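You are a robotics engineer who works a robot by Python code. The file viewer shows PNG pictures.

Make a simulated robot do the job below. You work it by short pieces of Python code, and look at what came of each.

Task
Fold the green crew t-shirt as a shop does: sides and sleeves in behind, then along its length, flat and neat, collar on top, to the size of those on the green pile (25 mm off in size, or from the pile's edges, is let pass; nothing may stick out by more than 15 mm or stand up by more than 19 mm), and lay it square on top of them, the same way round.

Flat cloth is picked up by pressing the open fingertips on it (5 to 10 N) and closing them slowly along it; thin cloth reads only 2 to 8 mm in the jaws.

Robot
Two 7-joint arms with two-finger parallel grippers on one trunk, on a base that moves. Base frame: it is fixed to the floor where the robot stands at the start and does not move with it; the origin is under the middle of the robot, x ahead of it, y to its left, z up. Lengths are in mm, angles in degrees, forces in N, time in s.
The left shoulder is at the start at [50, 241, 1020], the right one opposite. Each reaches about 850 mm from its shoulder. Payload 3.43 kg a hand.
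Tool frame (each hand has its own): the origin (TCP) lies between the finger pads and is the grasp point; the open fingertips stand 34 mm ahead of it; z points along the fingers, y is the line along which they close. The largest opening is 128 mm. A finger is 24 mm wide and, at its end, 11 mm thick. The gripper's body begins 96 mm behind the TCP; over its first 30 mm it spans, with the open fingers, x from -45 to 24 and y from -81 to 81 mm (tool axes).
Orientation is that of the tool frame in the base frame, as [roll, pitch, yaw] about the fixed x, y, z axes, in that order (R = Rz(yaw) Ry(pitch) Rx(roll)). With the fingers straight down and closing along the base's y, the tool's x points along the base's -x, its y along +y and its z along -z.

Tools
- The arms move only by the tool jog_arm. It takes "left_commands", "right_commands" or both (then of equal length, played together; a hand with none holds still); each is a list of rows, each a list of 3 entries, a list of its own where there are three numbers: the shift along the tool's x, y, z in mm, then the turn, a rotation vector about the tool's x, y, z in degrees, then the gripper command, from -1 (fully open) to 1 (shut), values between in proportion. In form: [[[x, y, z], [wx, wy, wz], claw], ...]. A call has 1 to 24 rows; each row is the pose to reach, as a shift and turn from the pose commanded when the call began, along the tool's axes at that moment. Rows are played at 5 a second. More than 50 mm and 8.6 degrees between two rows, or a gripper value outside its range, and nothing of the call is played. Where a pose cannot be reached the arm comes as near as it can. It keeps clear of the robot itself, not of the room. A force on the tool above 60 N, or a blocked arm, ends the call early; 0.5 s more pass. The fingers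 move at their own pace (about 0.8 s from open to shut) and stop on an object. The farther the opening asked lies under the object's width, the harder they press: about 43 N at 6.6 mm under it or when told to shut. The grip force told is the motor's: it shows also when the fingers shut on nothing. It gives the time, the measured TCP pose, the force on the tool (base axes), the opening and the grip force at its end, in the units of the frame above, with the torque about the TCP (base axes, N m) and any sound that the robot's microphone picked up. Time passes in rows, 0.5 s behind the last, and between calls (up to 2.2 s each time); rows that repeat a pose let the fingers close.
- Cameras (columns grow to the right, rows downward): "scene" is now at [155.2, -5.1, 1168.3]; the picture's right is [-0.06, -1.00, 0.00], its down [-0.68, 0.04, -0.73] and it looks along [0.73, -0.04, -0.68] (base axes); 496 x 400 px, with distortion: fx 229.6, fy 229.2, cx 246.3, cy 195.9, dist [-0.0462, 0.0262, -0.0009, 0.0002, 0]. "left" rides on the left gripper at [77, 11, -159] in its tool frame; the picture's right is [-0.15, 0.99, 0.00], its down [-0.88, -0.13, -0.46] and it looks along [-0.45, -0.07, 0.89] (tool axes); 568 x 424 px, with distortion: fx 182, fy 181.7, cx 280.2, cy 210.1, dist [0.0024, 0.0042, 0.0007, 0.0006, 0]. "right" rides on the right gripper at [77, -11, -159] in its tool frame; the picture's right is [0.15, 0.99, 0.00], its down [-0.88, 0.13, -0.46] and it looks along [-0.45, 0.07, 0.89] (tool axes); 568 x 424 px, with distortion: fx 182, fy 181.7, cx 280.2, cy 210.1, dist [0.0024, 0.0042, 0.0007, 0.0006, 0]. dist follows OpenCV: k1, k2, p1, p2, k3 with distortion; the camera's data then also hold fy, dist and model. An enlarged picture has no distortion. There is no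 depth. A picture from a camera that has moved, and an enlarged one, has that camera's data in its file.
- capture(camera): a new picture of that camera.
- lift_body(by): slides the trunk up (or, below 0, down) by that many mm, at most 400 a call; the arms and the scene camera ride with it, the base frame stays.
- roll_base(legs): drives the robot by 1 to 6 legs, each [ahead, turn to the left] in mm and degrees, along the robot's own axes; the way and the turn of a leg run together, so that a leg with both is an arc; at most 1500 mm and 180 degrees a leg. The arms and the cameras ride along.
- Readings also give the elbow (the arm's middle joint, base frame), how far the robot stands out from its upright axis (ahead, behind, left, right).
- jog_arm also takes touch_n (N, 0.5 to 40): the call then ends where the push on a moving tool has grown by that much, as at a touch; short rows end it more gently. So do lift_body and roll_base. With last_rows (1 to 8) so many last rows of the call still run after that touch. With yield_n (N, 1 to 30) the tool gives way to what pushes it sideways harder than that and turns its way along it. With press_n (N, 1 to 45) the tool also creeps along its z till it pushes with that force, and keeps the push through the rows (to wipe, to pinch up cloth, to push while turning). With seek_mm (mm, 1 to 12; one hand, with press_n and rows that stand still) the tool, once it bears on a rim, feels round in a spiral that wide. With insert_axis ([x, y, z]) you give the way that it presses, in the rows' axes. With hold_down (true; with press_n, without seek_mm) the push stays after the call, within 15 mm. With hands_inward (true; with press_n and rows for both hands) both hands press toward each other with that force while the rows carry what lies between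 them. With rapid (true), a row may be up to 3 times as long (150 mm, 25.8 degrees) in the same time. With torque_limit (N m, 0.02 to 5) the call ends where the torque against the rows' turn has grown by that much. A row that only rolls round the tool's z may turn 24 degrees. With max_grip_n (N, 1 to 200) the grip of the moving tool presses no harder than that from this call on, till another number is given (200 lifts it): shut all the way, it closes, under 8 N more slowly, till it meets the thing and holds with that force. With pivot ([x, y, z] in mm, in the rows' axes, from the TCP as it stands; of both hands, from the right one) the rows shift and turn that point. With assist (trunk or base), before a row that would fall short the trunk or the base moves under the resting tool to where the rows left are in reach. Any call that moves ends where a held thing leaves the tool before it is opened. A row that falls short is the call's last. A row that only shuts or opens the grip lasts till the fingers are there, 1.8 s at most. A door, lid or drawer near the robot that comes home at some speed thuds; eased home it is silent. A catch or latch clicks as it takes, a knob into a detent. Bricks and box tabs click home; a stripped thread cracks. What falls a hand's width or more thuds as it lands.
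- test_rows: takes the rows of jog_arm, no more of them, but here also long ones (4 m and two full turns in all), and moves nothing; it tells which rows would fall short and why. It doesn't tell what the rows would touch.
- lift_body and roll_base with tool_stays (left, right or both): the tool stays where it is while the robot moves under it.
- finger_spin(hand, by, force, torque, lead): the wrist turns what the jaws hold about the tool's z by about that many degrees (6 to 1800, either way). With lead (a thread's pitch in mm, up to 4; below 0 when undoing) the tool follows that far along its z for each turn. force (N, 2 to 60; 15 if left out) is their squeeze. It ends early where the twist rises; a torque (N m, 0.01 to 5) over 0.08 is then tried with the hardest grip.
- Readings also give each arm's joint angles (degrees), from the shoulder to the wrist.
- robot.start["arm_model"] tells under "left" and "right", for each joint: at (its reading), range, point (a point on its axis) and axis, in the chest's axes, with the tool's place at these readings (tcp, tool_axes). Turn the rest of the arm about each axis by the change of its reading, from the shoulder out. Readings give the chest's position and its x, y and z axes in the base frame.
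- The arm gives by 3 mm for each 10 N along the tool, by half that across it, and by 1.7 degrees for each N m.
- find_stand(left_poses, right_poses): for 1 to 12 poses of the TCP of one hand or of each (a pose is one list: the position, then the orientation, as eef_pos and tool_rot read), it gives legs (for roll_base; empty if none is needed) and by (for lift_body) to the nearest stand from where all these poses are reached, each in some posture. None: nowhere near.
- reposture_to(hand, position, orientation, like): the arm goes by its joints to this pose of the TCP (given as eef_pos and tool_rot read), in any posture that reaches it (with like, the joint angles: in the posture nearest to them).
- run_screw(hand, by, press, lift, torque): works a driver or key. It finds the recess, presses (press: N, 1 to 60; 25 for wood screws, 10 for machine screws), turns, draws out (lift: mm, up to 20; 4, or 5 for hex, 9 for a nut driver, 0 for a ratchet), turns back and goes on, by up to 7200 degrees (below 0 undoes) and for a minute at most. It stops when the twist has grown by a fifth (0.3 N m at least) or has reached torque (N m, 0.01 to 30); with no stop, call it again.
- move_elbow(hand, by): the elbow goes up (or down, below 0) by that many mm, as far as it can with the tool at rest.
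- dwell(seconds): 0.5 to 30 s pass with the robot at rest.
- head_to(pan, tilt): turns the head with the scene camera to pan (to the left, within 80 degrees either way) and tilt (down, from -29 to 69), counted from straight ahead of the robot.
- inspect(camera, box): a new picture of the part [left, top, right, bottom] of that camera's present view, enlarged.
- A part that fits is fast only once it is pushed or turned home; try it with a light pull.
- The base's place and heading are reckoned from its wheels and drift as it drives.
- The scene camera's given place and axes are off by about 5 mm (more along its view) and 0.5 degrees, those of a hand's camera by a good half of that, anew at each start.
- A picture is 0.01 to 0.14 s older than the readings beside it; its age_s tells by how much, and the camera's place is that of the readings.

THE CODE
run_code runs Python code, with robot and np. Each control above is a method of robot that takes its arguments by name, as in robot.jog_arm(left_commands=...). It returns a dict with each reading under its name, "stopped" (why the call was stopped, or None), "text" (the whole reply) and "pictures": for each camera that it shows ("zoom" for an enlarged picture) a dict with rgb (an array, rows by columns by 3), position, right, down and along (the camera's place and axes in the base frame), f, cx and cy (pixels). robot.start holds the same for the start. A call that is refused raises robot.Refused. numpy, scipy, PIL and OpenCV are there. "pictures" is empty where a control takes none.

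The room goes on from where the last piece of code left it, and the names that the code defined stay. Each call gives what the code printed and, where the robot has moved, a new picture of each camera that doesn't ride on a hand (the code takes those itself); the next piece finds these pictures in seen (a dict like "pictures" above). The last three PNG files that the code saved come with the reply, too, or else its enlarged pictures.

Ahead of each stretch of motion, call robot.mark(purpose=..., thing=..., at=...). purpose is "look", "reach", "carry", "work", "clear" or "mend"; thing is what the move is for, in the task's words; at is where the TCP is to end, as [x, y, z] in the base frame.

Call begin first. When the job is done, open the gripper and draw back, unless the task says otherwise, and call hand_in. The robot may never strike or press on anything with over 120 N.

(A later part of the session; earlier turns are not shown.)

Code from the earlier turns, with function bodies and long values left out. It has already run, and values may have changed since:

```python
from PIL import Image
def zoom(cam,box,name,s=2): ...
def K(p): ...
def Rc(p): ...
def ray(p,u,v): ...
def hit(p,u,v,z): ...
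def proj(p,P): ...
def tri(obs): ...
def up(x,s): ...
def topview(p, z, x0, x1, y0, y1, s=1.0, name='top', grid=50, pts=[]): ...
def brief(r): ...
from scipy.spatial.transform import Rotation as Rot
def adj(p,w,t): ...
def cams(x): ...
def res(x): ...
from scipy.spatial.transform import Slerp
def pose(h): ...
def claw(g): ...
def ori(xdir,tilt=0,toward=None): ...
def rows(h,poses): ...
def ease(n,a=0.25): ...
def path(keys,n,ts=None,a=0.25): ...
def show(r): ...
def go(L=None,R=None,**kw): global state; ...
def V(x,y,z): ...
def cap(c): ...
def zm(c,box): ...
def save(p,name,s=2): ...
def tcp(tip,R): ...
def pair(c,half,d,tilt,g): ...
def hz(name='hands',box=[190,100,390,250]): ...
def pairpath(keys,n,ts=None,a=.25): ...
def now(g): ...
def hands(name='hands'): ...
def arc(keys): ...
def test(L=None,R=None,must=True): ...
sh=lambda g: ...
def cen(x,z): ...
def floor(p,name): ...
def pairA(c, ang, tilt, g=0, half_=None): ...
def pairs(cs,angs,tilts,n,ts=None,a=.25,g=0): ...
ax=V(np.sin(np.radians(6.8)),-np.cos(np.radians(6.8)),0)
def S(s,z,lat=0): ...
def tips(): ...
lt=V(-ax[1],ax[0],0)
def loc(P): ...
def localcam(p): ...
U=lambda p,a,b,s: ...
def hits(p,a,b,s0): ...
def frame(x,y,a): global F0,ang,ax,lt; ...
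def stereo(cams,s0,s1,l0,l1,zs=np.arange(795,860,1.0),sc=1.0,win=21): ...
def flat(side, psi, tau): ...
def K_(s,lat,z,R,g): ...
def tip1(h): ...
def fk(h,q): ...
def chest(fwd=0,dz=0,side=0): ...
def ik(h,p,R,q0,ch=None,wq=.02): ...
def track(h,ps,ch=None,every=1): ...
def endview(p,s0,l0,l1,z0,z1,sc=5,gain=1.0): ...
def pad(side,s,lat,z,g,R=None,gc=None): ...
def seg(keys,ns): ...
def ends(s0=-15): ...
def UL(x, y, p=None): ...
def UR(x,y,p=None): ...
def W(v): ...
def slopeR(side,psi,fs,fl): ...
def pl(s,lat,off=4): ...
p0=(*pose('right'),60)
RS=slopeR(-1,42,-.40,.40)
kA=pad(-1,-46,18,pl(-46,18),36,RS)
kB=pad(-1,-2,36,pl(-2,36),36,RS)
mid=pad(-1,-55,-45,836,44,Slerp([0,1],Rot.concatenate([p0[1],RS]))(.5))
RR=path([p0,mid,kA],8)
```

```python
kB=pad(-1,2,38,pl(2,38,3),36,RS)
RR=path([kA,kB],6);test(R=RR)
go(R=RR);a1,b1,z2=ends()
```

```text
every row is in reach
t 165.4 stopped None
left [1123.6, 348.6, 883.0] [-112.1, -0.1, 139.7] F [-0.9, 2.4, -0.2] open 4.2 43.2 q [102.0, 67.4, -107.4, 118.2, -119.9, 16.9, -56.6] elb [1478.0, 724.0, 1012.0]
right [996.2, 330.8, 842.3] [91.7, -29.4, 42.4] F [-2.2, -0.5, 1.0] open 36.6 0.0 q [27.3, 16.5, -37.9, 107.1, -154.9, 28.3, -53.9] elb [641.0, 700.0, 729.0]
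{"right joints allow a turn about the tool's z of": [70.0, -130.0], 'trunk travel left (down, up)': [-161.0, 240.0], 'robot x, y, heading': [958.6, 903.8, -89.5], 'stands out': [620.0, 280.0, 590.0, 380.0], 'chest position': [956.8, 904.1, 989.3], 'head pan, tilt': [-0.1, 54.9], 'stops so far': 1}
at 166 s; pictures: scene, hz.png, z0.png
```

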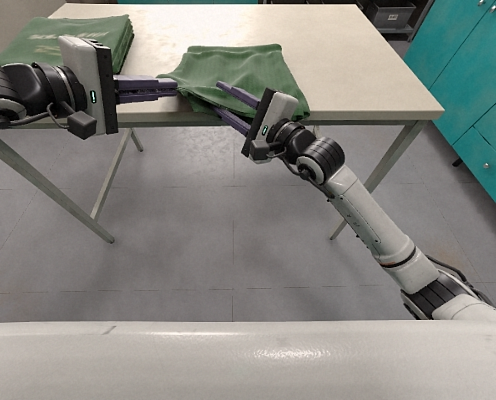

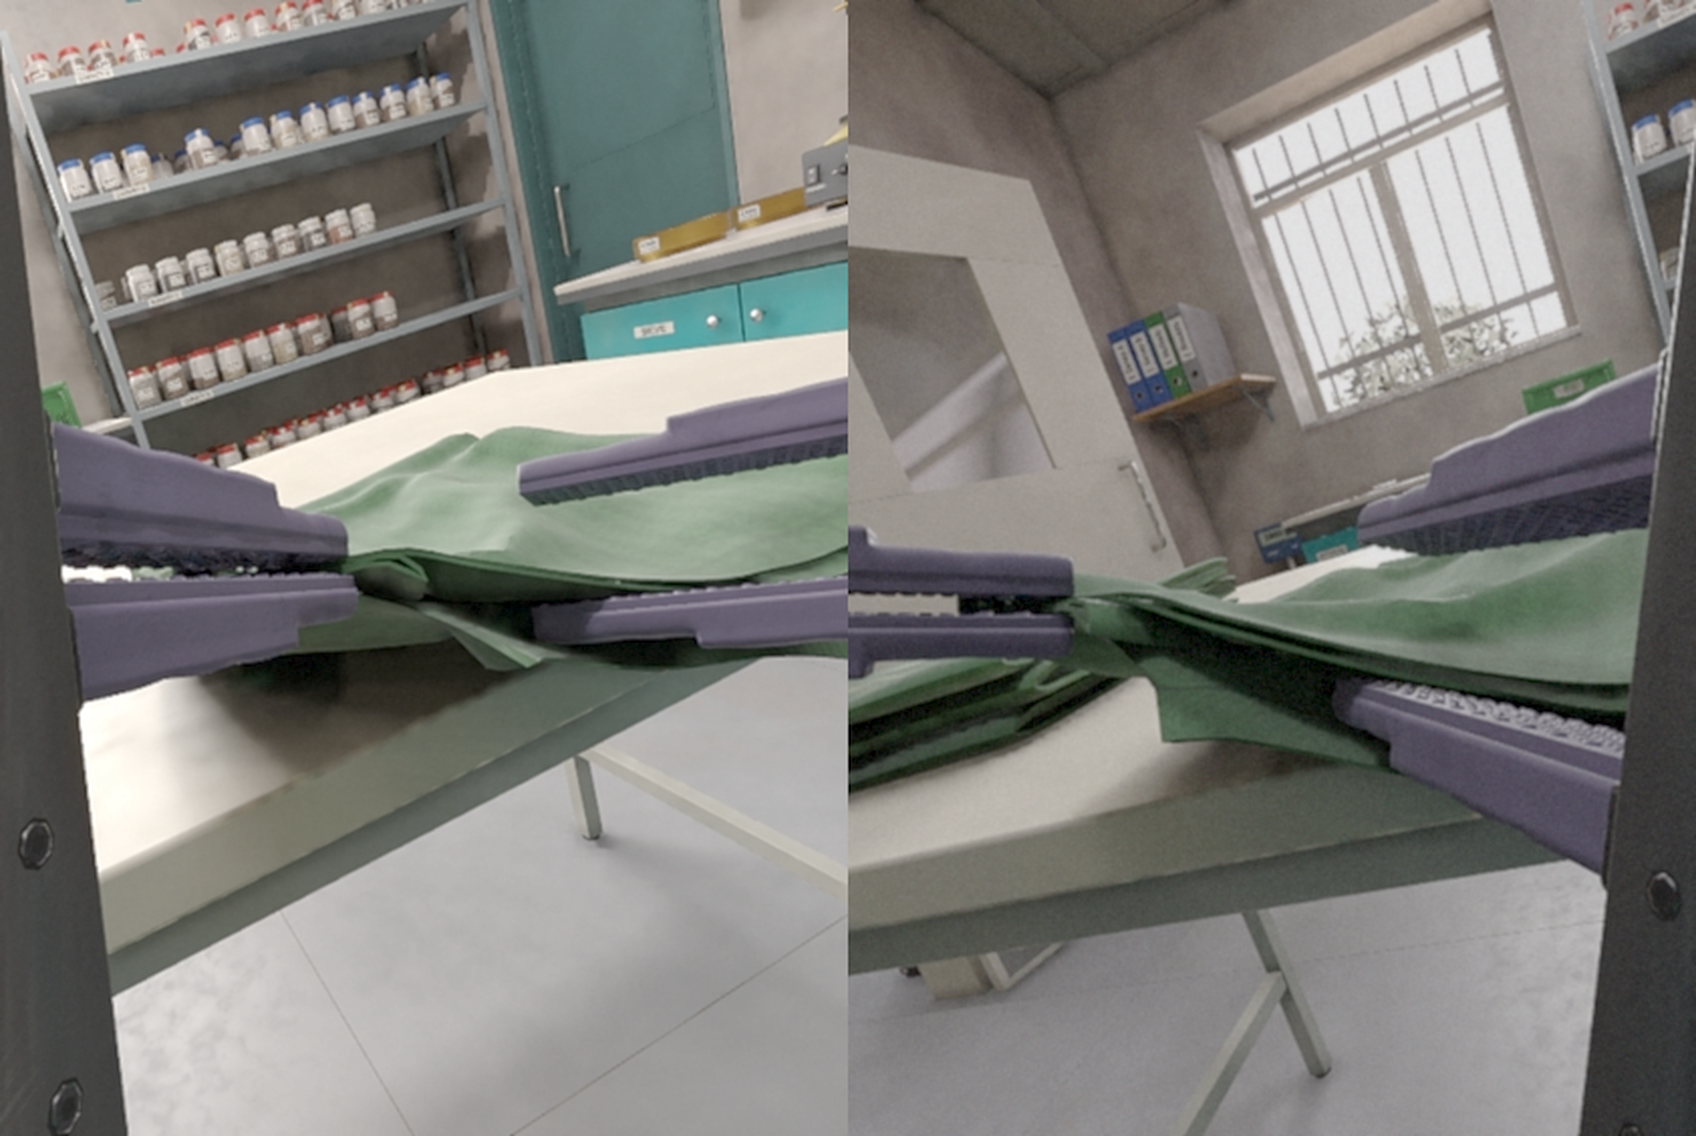

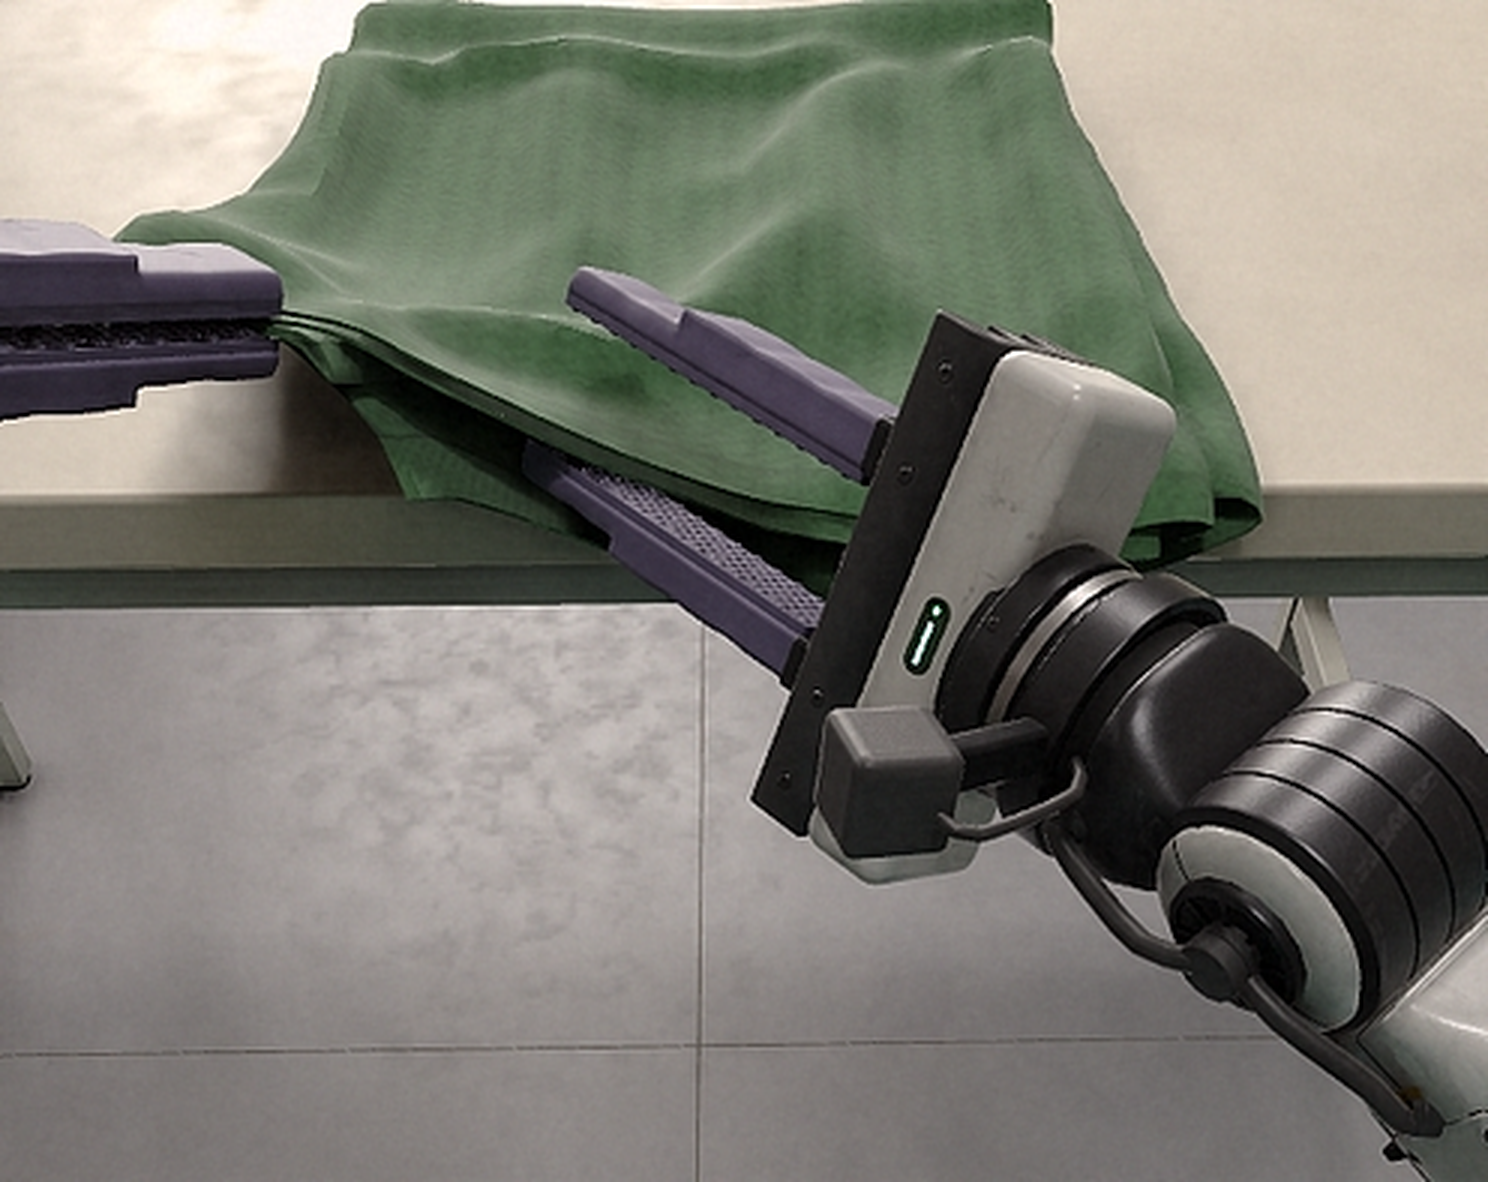

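```python
pr=pose('right');k0=(pr[0],pr[1],36);k1=(pr[0]+W([7,3,0]),RS,0)
RR=path([k0,k1],5)+[k1]
go(R=RR);a1,b1,z2=ends()
```

```text
t 166.8 stopped None
left [1123.6, 348.6, 883.0] [-112.1, -0.1, 139.7] F [-0.9, 2.6, 0.2] open 4.2 43.4 q [101.9, 67.4, -107.4, 118.2, -120.0, 16.9, -56.5] elb [1478.0, 723.0, 1012.0]
right [999.6, 324.1, 842.4] [91.8, -29.5, 42.4] F [-1.0, 0.6, 0.0] open 2.7 43.7 q [27.8, 15.1, -37.3, 105.3, -153.3, 28.2, -56.3] elb [648.0, 697.0, 730.0]
{"right joints allow a turn about the tool's z of": [70.0, -130.0], 'trunk travel left (down, up)': [-161.0, 240.0], 'robot x, y, heading': [958.6, 903.8, -89.5], 'stands out': [620.0, 280.0, 590.0, 380.0], 'chest position': [956.8, 904.1, 989.7], 'head pan, tilt': [-0.1, 54.9], 'stops so far': 1}
at 167 s; pictures: scene, hz.png, z0.png
```

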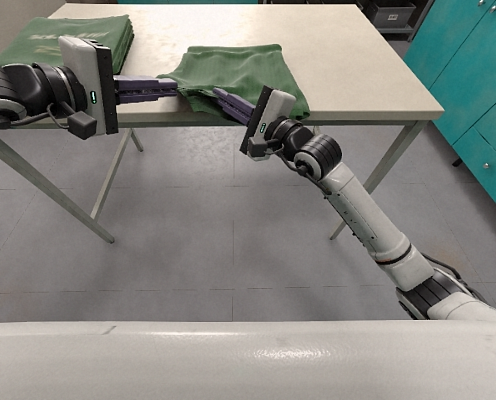

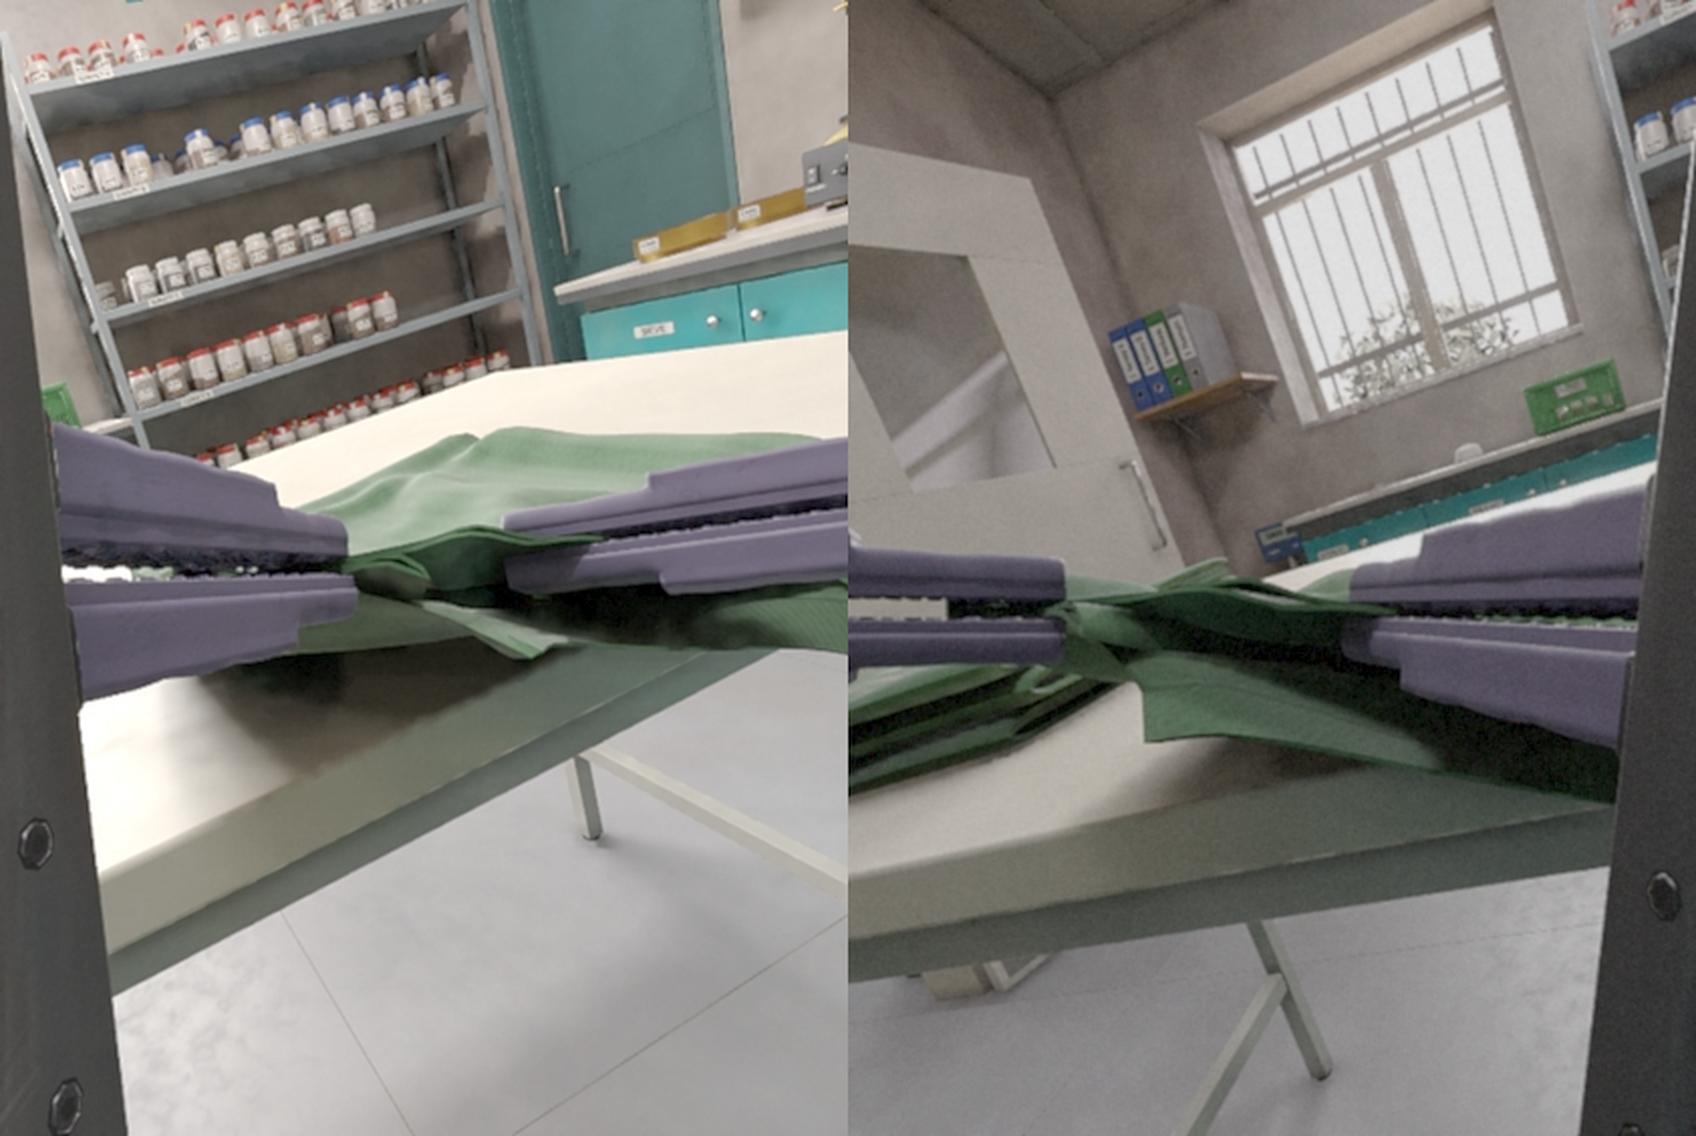

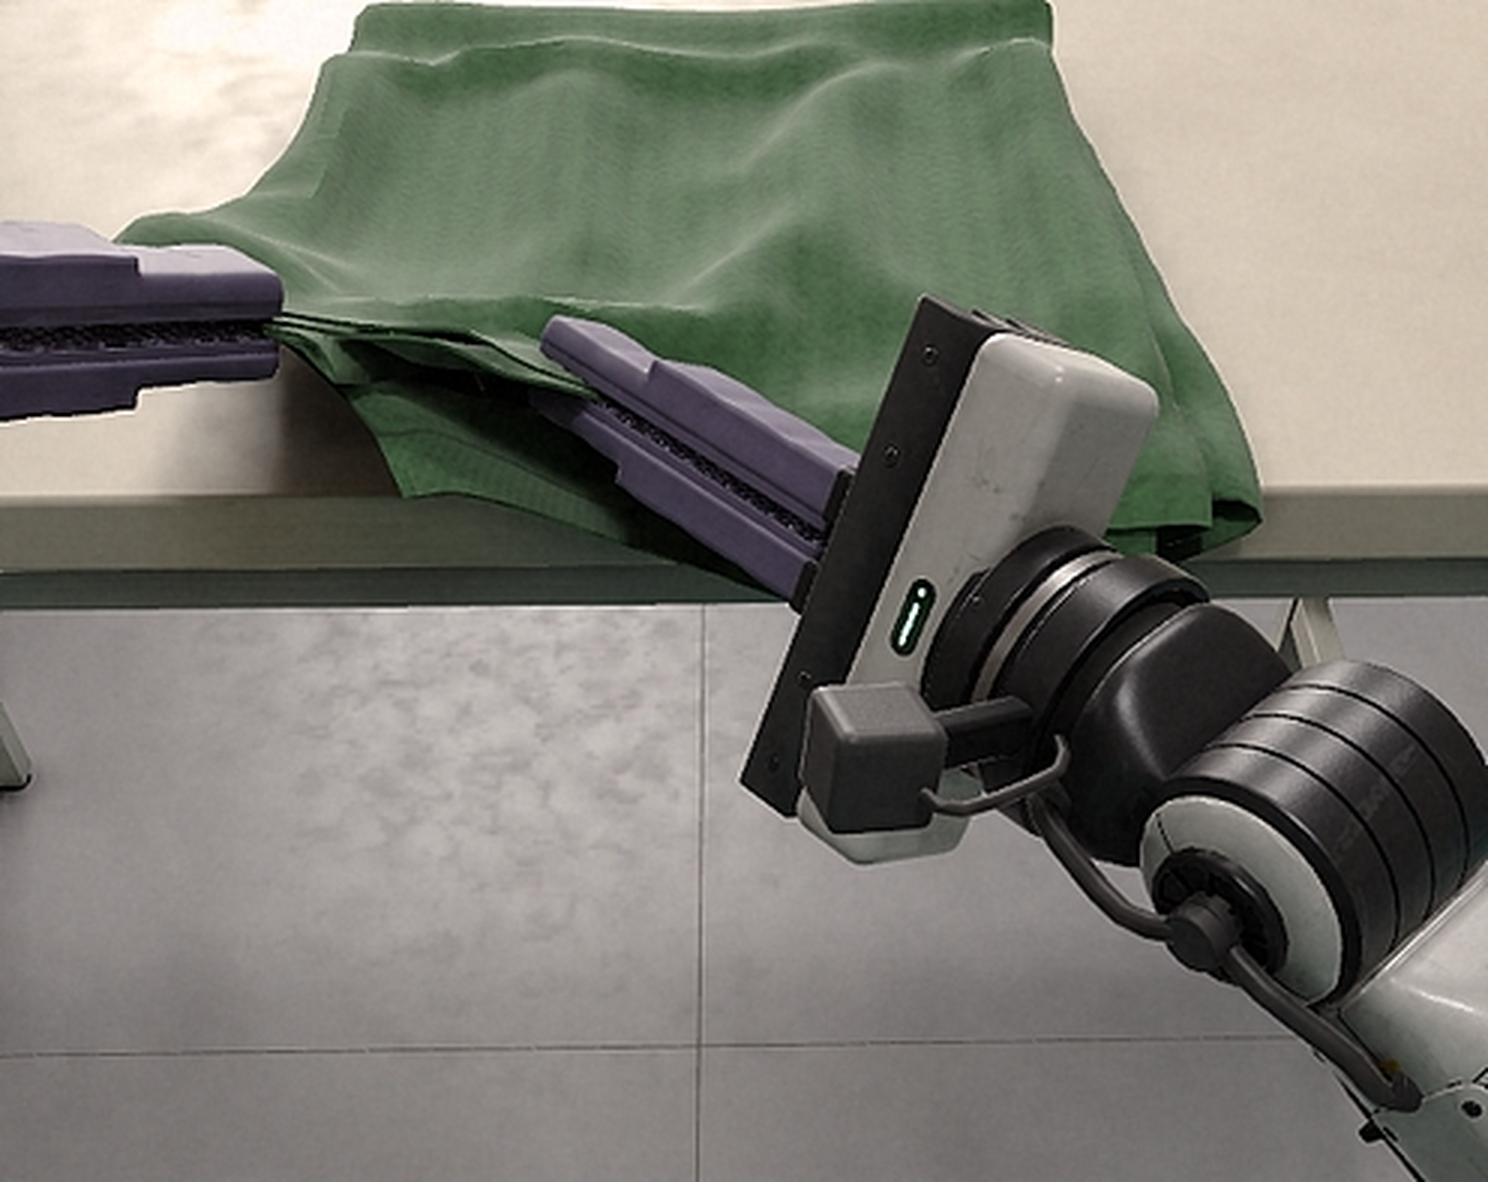

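```python
print(tip1('left'),tip1('right'))
pl_=pose('left');pr=pose('right');t=tip1('right')
RS2=slopeR(-1,44,-.38,.05)
L=seg([(pl_[0],pl_[1],4),(pl_[0]+W([0,0,-2]),pl_[1],30),(pl_[0]+W([-22,8,-10]),pl_[1],44)],[4,7])
Rr=path([(pr[0],pr[1],0),K_(t[0]+2,t[1]+2,t[2]+18,Slerp([0,1],Rot.concatenate([pr[1],RS2]))(.3),0),K_(t[0]+8,t[1]+4,905,RS2,0)],11,ts=[0,.4,1])
test(L,Rr)
go(L,Rr);a1,b1,z2=ends()
```

```text
[-15.2 123.6 870.2] [  8.   42.7 841.5]
every row is in reach
t 170.0 stopped None
left [1131.8, 370.8, 873.3] [-112.0, 0.0, 139.9] F [-1.3, 1.7, -0.5] open 44.9 0.1 q [99.2, 71.8, -106.1, 122.7, -124.2, 17.2, -54.7] elb [1488.0, 744.0, 1003.0]
right [1003.2, 314.7, 912.6] [103.9, -16.0, 41.5] F [-2.1, -1.2, -0.3] open 2.7 43.1 q [48.0, 18.1, -41.1, 106.6, -143.8, 50.9, -59.8] elb [634.0, 619.0, 801.0]
{"left joints allow a turn about the tool's z of": [160.0, -250.0], "right joints allow a turn about the tool's z of": [120.0, -180.0], 'trunk travel left (down, up)': [-161.0, 240.0], 'robot x, y, heading': [958.6, 903.8, -89.5], 'stands out': [620.0, 280.0, 600.0, 390.0], 'chest position': [956.8, 904.1, 989.7], 'head pan, tilt': [-0.1, 54.9], 'stops so far': 1}
at 170 s; pictures: scene, hz.png, z0.png
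```

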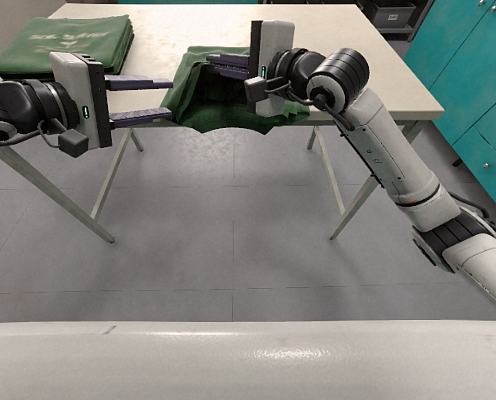

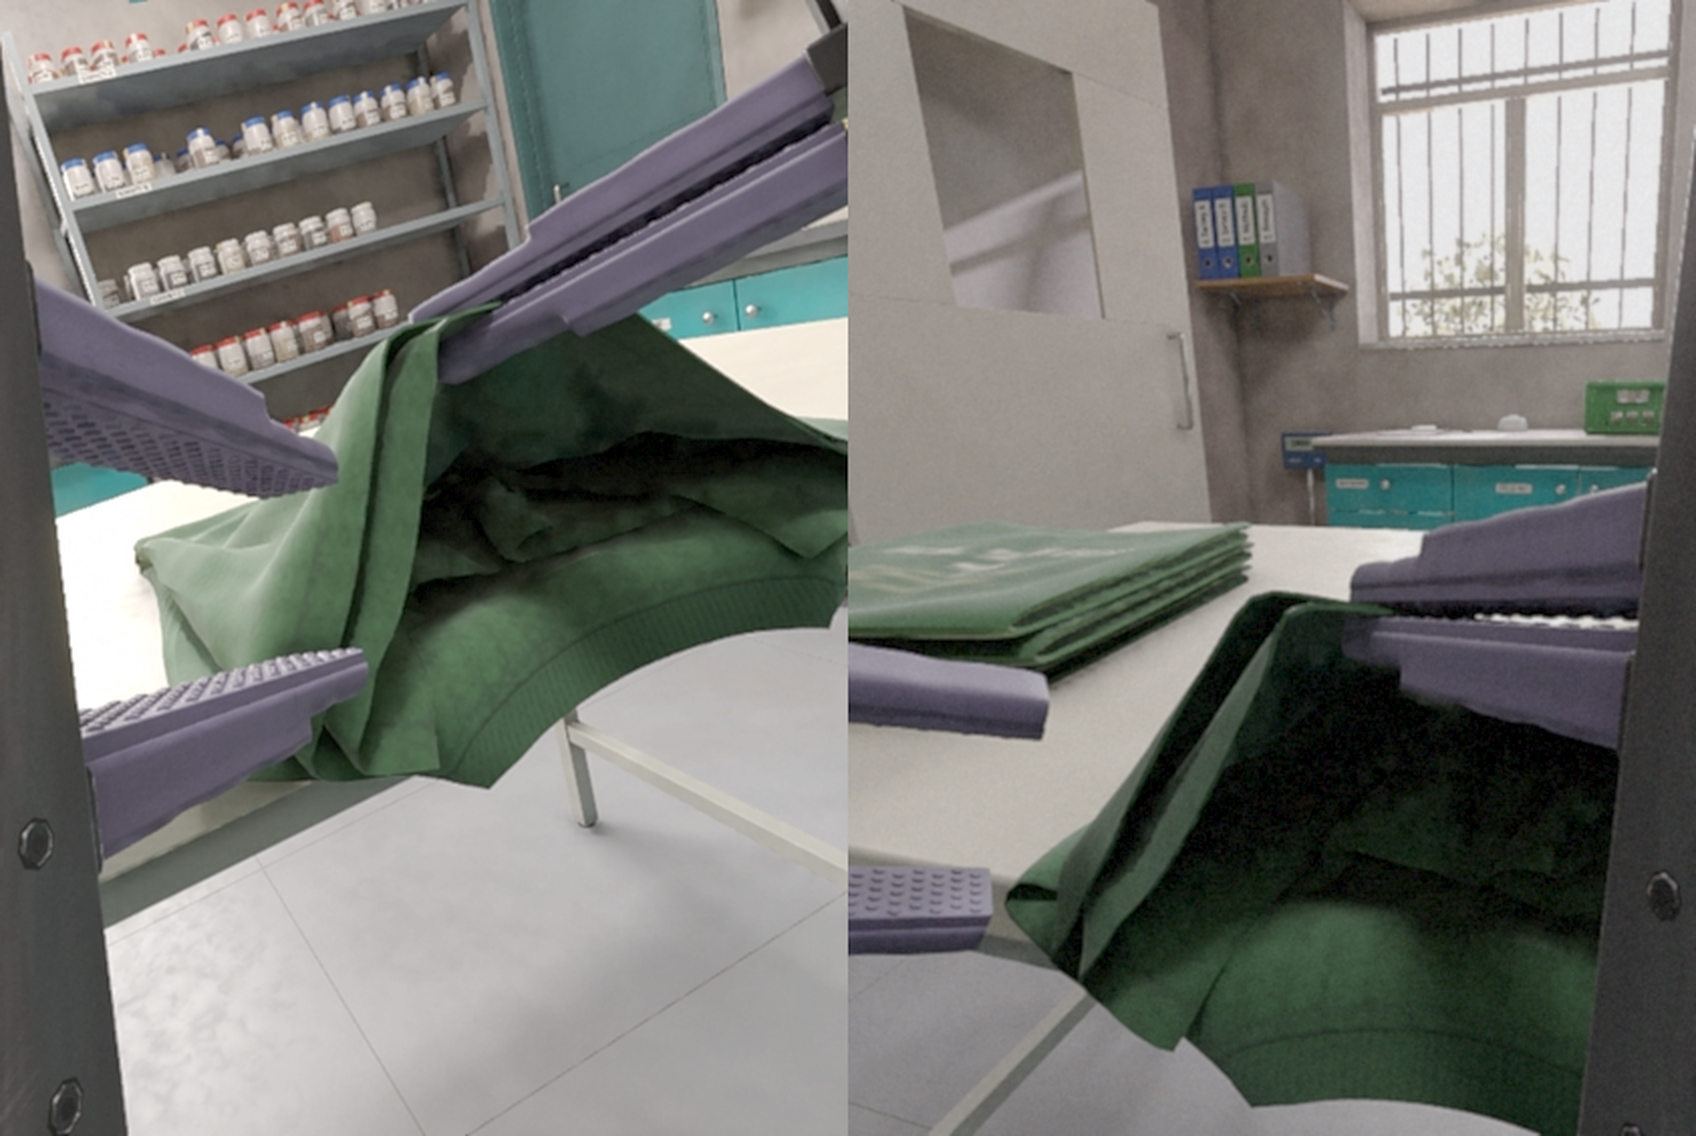

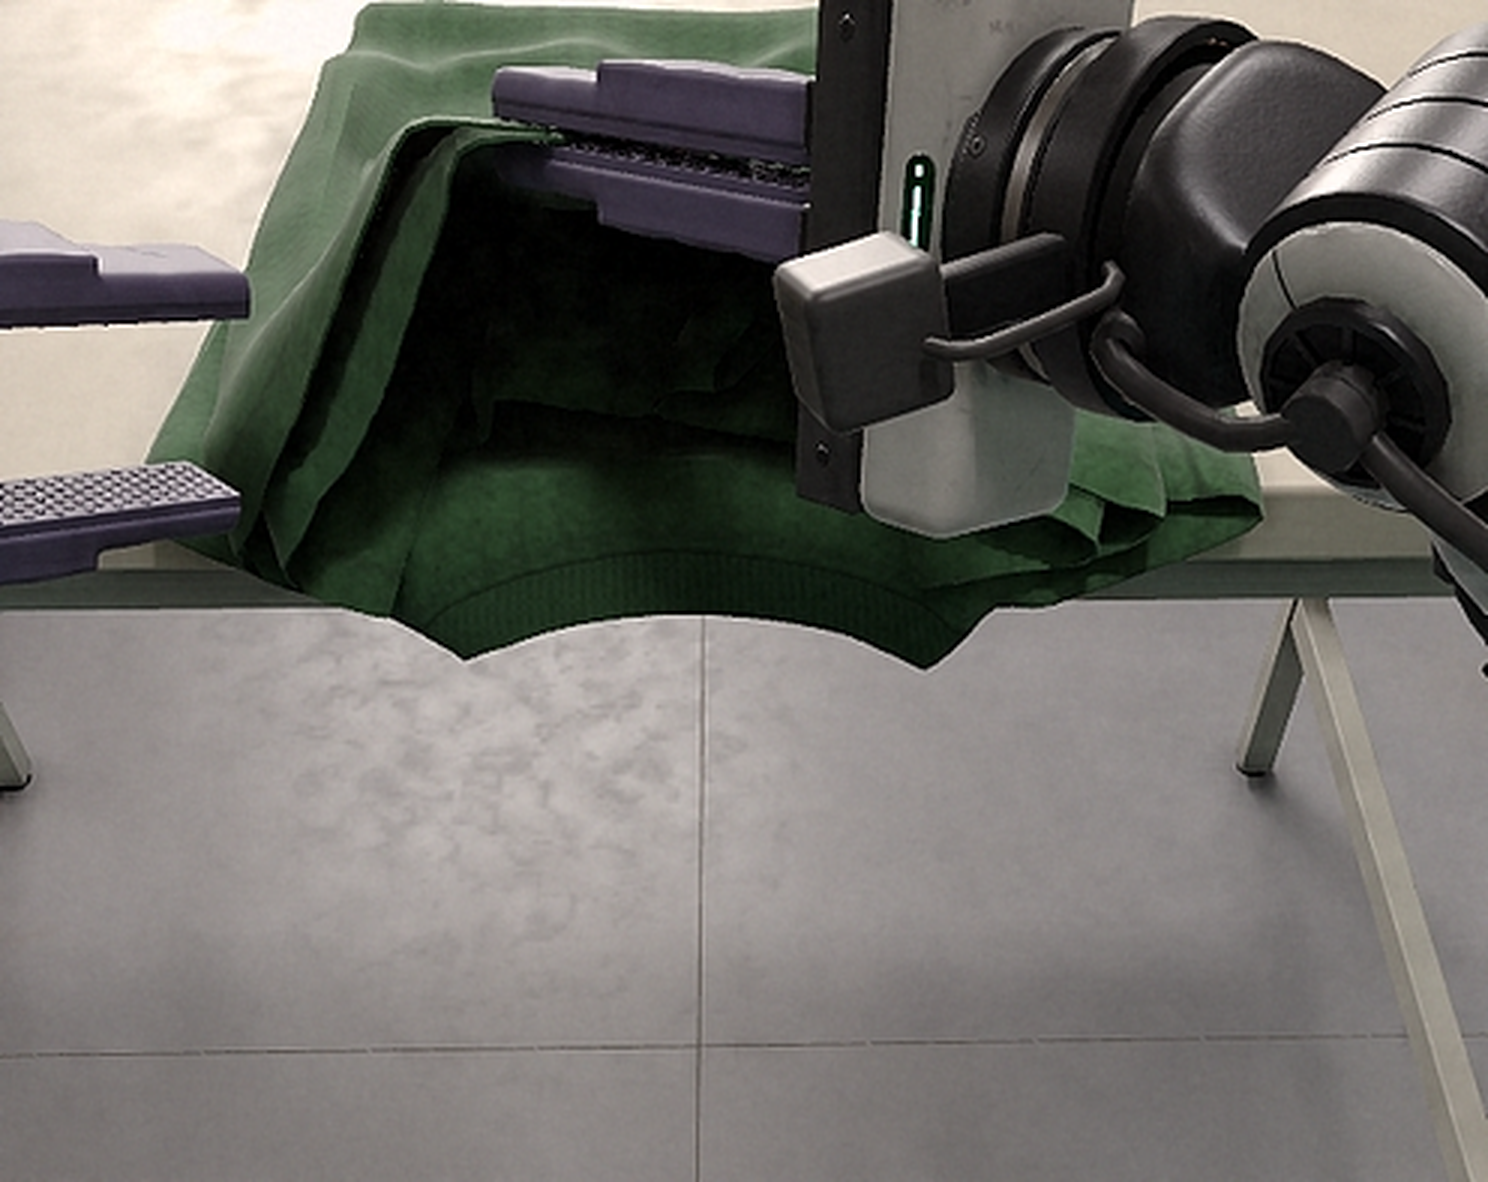

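```python
pl_=pose('left');pr=pose('right');t=tip1('right');print(t)
RS3=slopeR(-1,46,-.30,.08)
Rr=path([(pr[0],pr[1],0),K_(32,62,1030,RS3,0)],10)
# left: roll so the jaws close partly sideways
def dirR(side,psi,tau,roll):
    return flat(side,psi,tau)*Rot.from_euler('z',roll,degrees=True)
for roll in(-45,45):
    RL=dirR(1,35,22,roll);y=RL.apply([0,1,0]);print(roll,np.round([y@ax,y@lt,y[2]],2),np.round([RL.apply([1,0,0])@a for a in(ax,lt,V(0,0,1))],2))
test(R=Rr)
```

```text
[ 16.   46.4 904.7]
-45 [-0.62 -0.43 -0.66] [-0.19 -0.73  0.66]
45 [ 0.19  0.73 -0.66] [-0.62 -0.43 -0.66]
every row is in reach
at 170 s; pictures: scene
```

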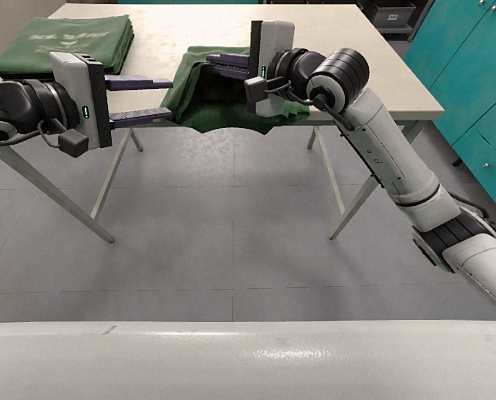

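```python
robot.mark(purpose='mend',thing='hem of the green t-shirt',at=[float(v) for v in Rr[-1][0]])
go(R=Rr)
a1=zm('left',[130,30,430,300]);b1=zm('right',[150,30,450,330]);z2=zm('scene',[130,0,340,160])
def gam(x,g=.6): return (255*(x/255.)**g).astype(np.uint8)
def up(x,s): return Image.fromarray(np.ascontiguousarray(x)).resize((int(x.shape[1]*s),int(x.shape[0]*s)),Image.LANCZOS)
up(gam(np.rot90(a1['rgb'],-1)),2).save('a.png');up(gam(np.rot90(b1['rgb'],1)),2).save('b.png');up(gam(z2['rgb'],.7),3).save('z0.png')
```

```text
t 172.4 stopped None
left [1131.8, 370.8, 873.3] [-112.0, 0.0, 139.9] F [-1.2, 1.9, -0.4] open 44.9 0.0 q [99.2, 71.8, -106.1, 122.7, -124.2, 17.2, -54.7] elb [1488.0, 744.0, 1003.0]
right [1018.7, 298.0, 1035.1] [99.2, -14.6, 45.2] F [-2.1, -0.9, -1.5] open 2.7 43.3 q [63.7, 13.7, -38.6, 99.3, -135.4, 54.8, -61.7] elb [657.0, 572.0, 869.0]
{"right joints allow a turn about the tool's z of": [110.0, -200.0], 'trunk travel left (down, up)': [-161.0, 240.0], 'robot x, y, heading': [958.6, 903.8, -89.5], 'stands out': [640.0, 280.0, 600.0, 370.0], 'chest position': [956.9, 904.1, 989.7], 'head pan, tilt': [-0.1, 54.9], 'stops so far': 1}
at 173 s; pictures: scene, a.png, b.png, z0.png
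```

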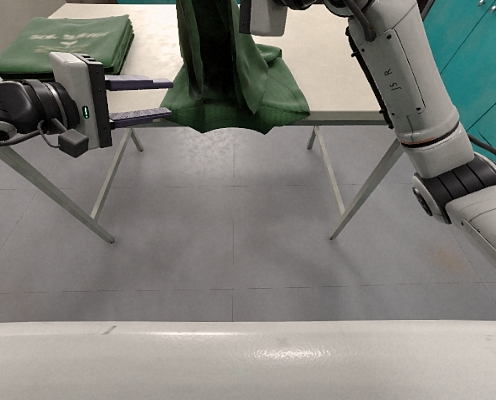

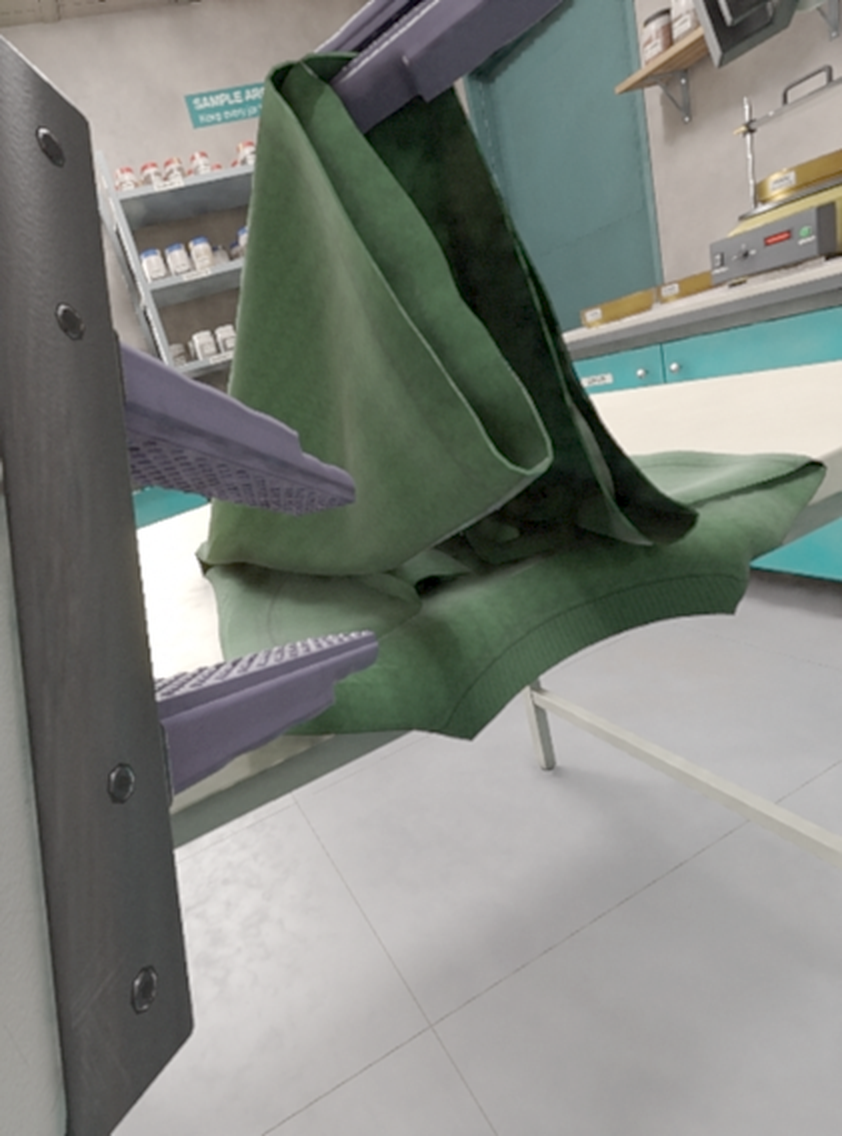

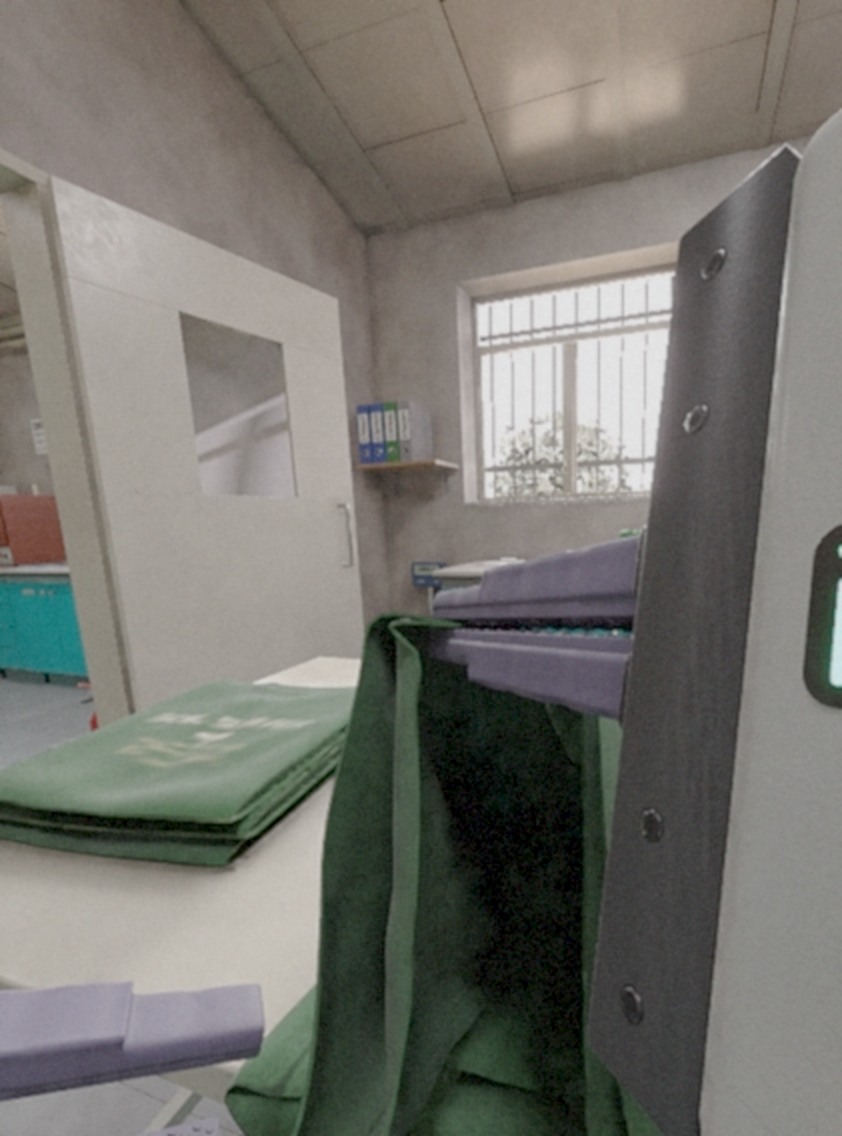

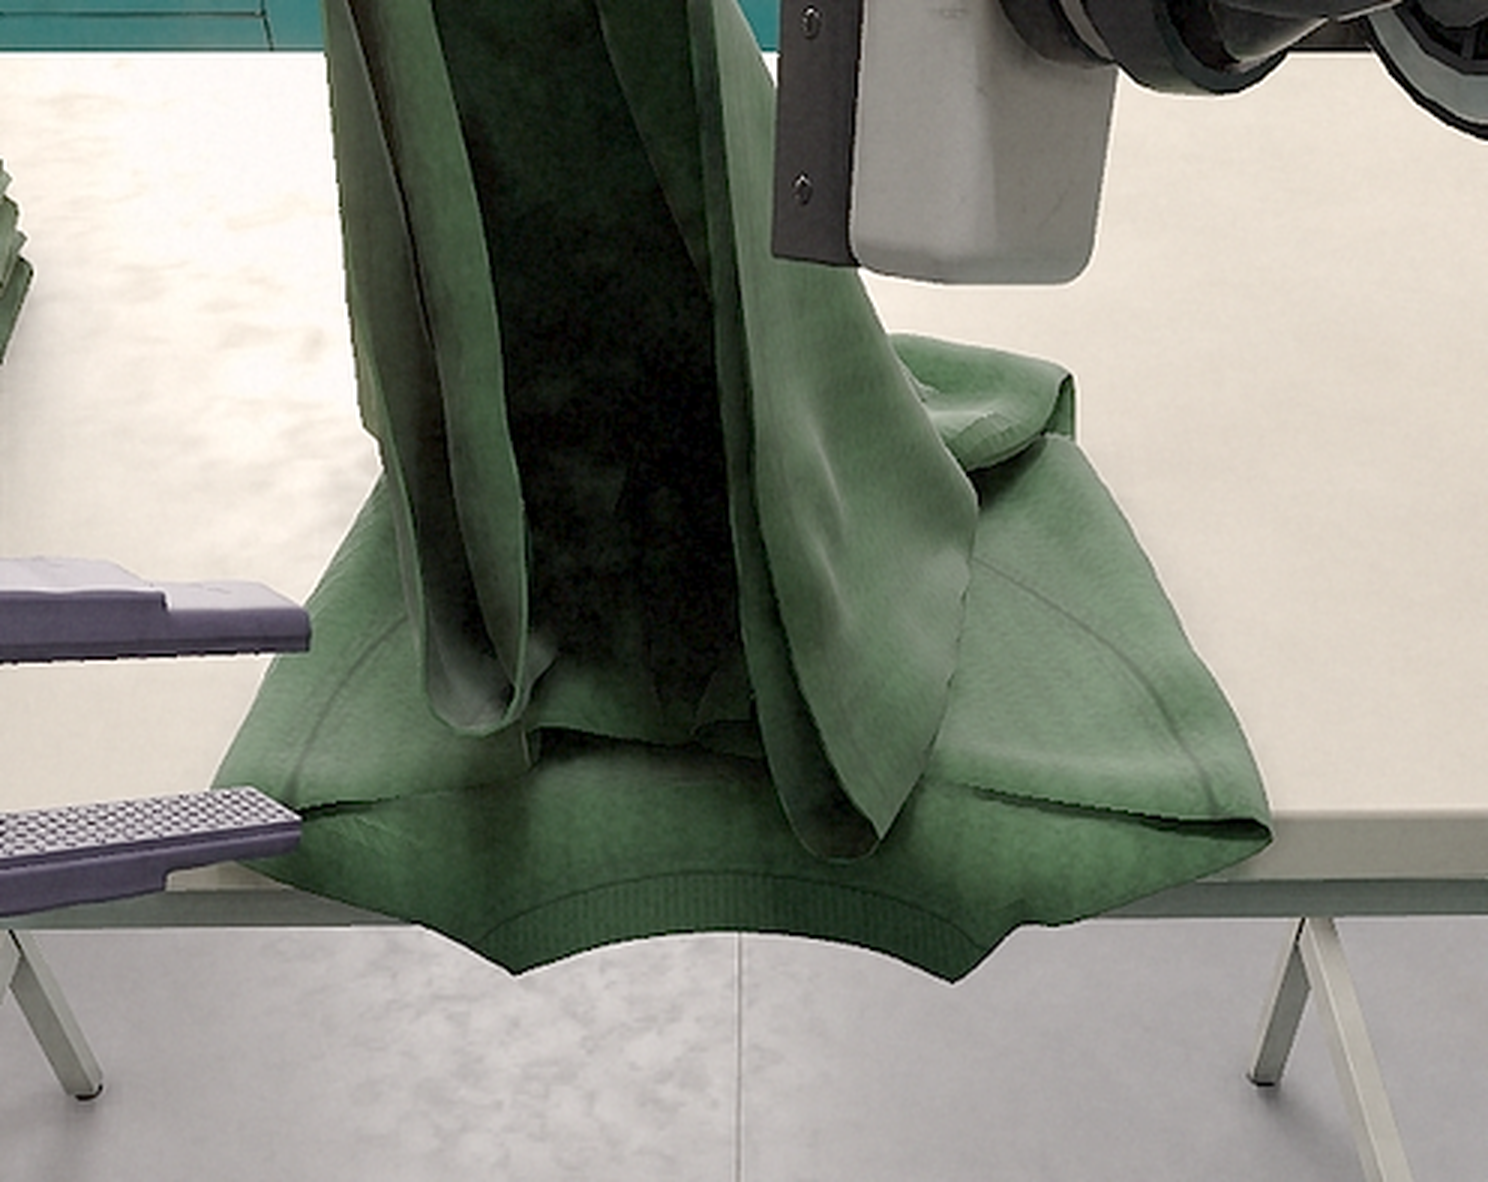

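```python
def big(x,s): return Image.fromarray(np.ascontiguousarray(x)).resize((int(x.shape[1]*s),int(x.shape[0]*s)),Image.LANCZOS)
up=lambda a,s:(a+.5)/s-.5
def UA(x,y,p=None,s=2): p=p or a1;return (p,up(y,s),p['rgb'].shape[0]-1-up(x,s))
def UB(x,y,p=None,s=2): p=p or b1;return (p,p['rgb'].shape[1]-1-up(y,s),up(x,s))
def T(*o): P,e=tri(o);return np.round(loc(P),1),np.round(e,1)
print('left loop bottom',T(UA(530,472),U(z2,475,732,3)))
print('left loop inner',T(UA(551,458),U(z2,520,712,3)))
print('left loop outer',T(UA(505,460),U(z2,432,705,3)))
print('right corner',T(UA(693,527),U(z2,876,852,3)),T(UA(655,545),U(z2,830,860,3)))
print('R shoulder',T(UA(824,464),U(z2,1272,835,3)))
print('L collar tip',T(UA(472,740),U(z2,515,974,3)),'R',T(UA(738,613),U(z2,952,982,3)))
print(tip1('left'),tip1('right'))
```

```text
left loop bottom (array([-74. ,  71.1, 879.3]), array([0.1, 0.1]))
left loop inner (array([-69.6,  59.2, 880.8]), array([1.1, 1.1]))
left loop outer (array([-74.9,  80.4, 886.7]), array([0.7, 0.7]))
right corner (array([-39.8, -36.9, 816.9]), array([0.4, 0.4])) (array([-33.5, -22.8, 811.3]), array([1.9, 1.9]))
R shoulder (array([ -14. , -166.7,  803.4]), array([0.5, 0.5]))
L collar tip (array([-22.1,  84.5, 755. ]), array([0.1, 0.1])) R (array([-35.7, -64.6, 761.6]), array([0.1, 0.1]))
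[-37.1 132.4 860.6] [  32.6   62.7 1029.8]
at 173 s; pictures: none, as the robot has not moved
```

```python
pl_=pose('left');C=S(-72,884,71)
def Lplan(psi,tau,roll):
    RL=dirR(1,psi,tau,roll);z=RL.apply([0,0,1]);x=RL.apply([1,0,0])
    tipc=C+z*30+x*9
    kB=(tcp(tipc,RL),RL,70);kA=(tcp(C-z*14+x*9+W([0,4,0]),RL),RL,70)
    k0=(pl_[0],pl_[1],45);Rm=Slerp([0,1],Rot.concatenate([pl_[1],RL]))
    m=(tcp(S(-85,885,125),Rm(.5)),Rm(.5),62)
    return path([k0,m,kA],13,a=.15),path([kA,kB],5),kB
for psi,tau,roll in[(25,25,-75),(32,25,-70),(38,25,-65),(30,10,-70)]:
    A,B,kB=Lplan(psi,tau,roll);print(psi,tau,roll,end=' ');test(A+B,must=False)
```

```text
25 25 -75 every row is in reach
32 25 -70 every row is in reach
38 25 -65 every row is in reach
30 10 -70 every row is in reach
at 173 s; pictures: scene
```

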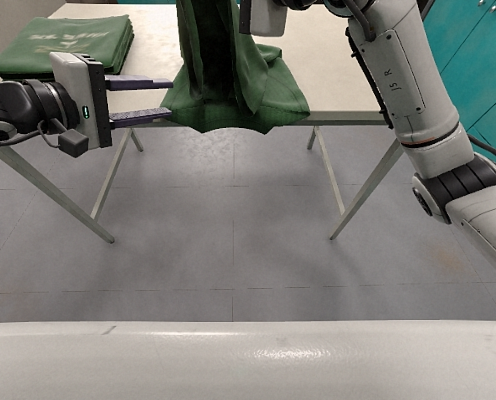

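```python
A,B,kB=Lplan(25,25,-75)
robot.mark(purpose='mend',thing='left hem corner of the green t-shirt',at=[float(v) for v in kB[0]])
go(A+B)
def look(bl=[130,30,430,300],br=[150,30,450,330],bs=[130,0,340,160]):
    global a1,b1,z2
    a1=zm('left',bl);b1=zm('right',br);z2=zm('scene',bs)
    big(gam(np.rot90(a1['rgb'],-1)),2).save('a.png');big(gam(np.rot90(b1['rgb'],1)),2).save('b.png');big(gam(z2['rgb'],.7),3).save('z0.png')
look(bl=[190,100,390,260])
```

```text
t 177.2 stopped None
left [1046.7, 381.9, 893.0] [-150.9, -61.0, -146.3] F [0.2, 3.2, 0.1] open 69.9 0.0 q [82.7, 49.9, -81.4, 131.7, -149.9, 63.2, 54.3] elb [1425.0, 645.0, 965.0]
right [1018.9, 298.1, 1035.5] [99.1, -14.6, 45.2] F [-1.2, -0.6, -0.3] open 2.7 42.8 q [63.8, 13.7, -38.6, 99.3, -135.4, 54.8, -61.7] elb [657.0, 572.0, 869.0]
{"left joints allow a turn about the tool's z of": [280.0, -180.0], 'trunk travel left (down, up)': [-161.0, 240.0], 'robot x, y, heading': [958.6, 903.8, -89.5], 'stands out': [640.0, 280.0, 530.0, 370.0], 'chest position': [956.8, 904.1, 989.5], 'head pan, tilt': [-0.1, 54.9], 'stops so far': 1}
at 177 s; pictures: scene, a.png, b.png, z0.png
```

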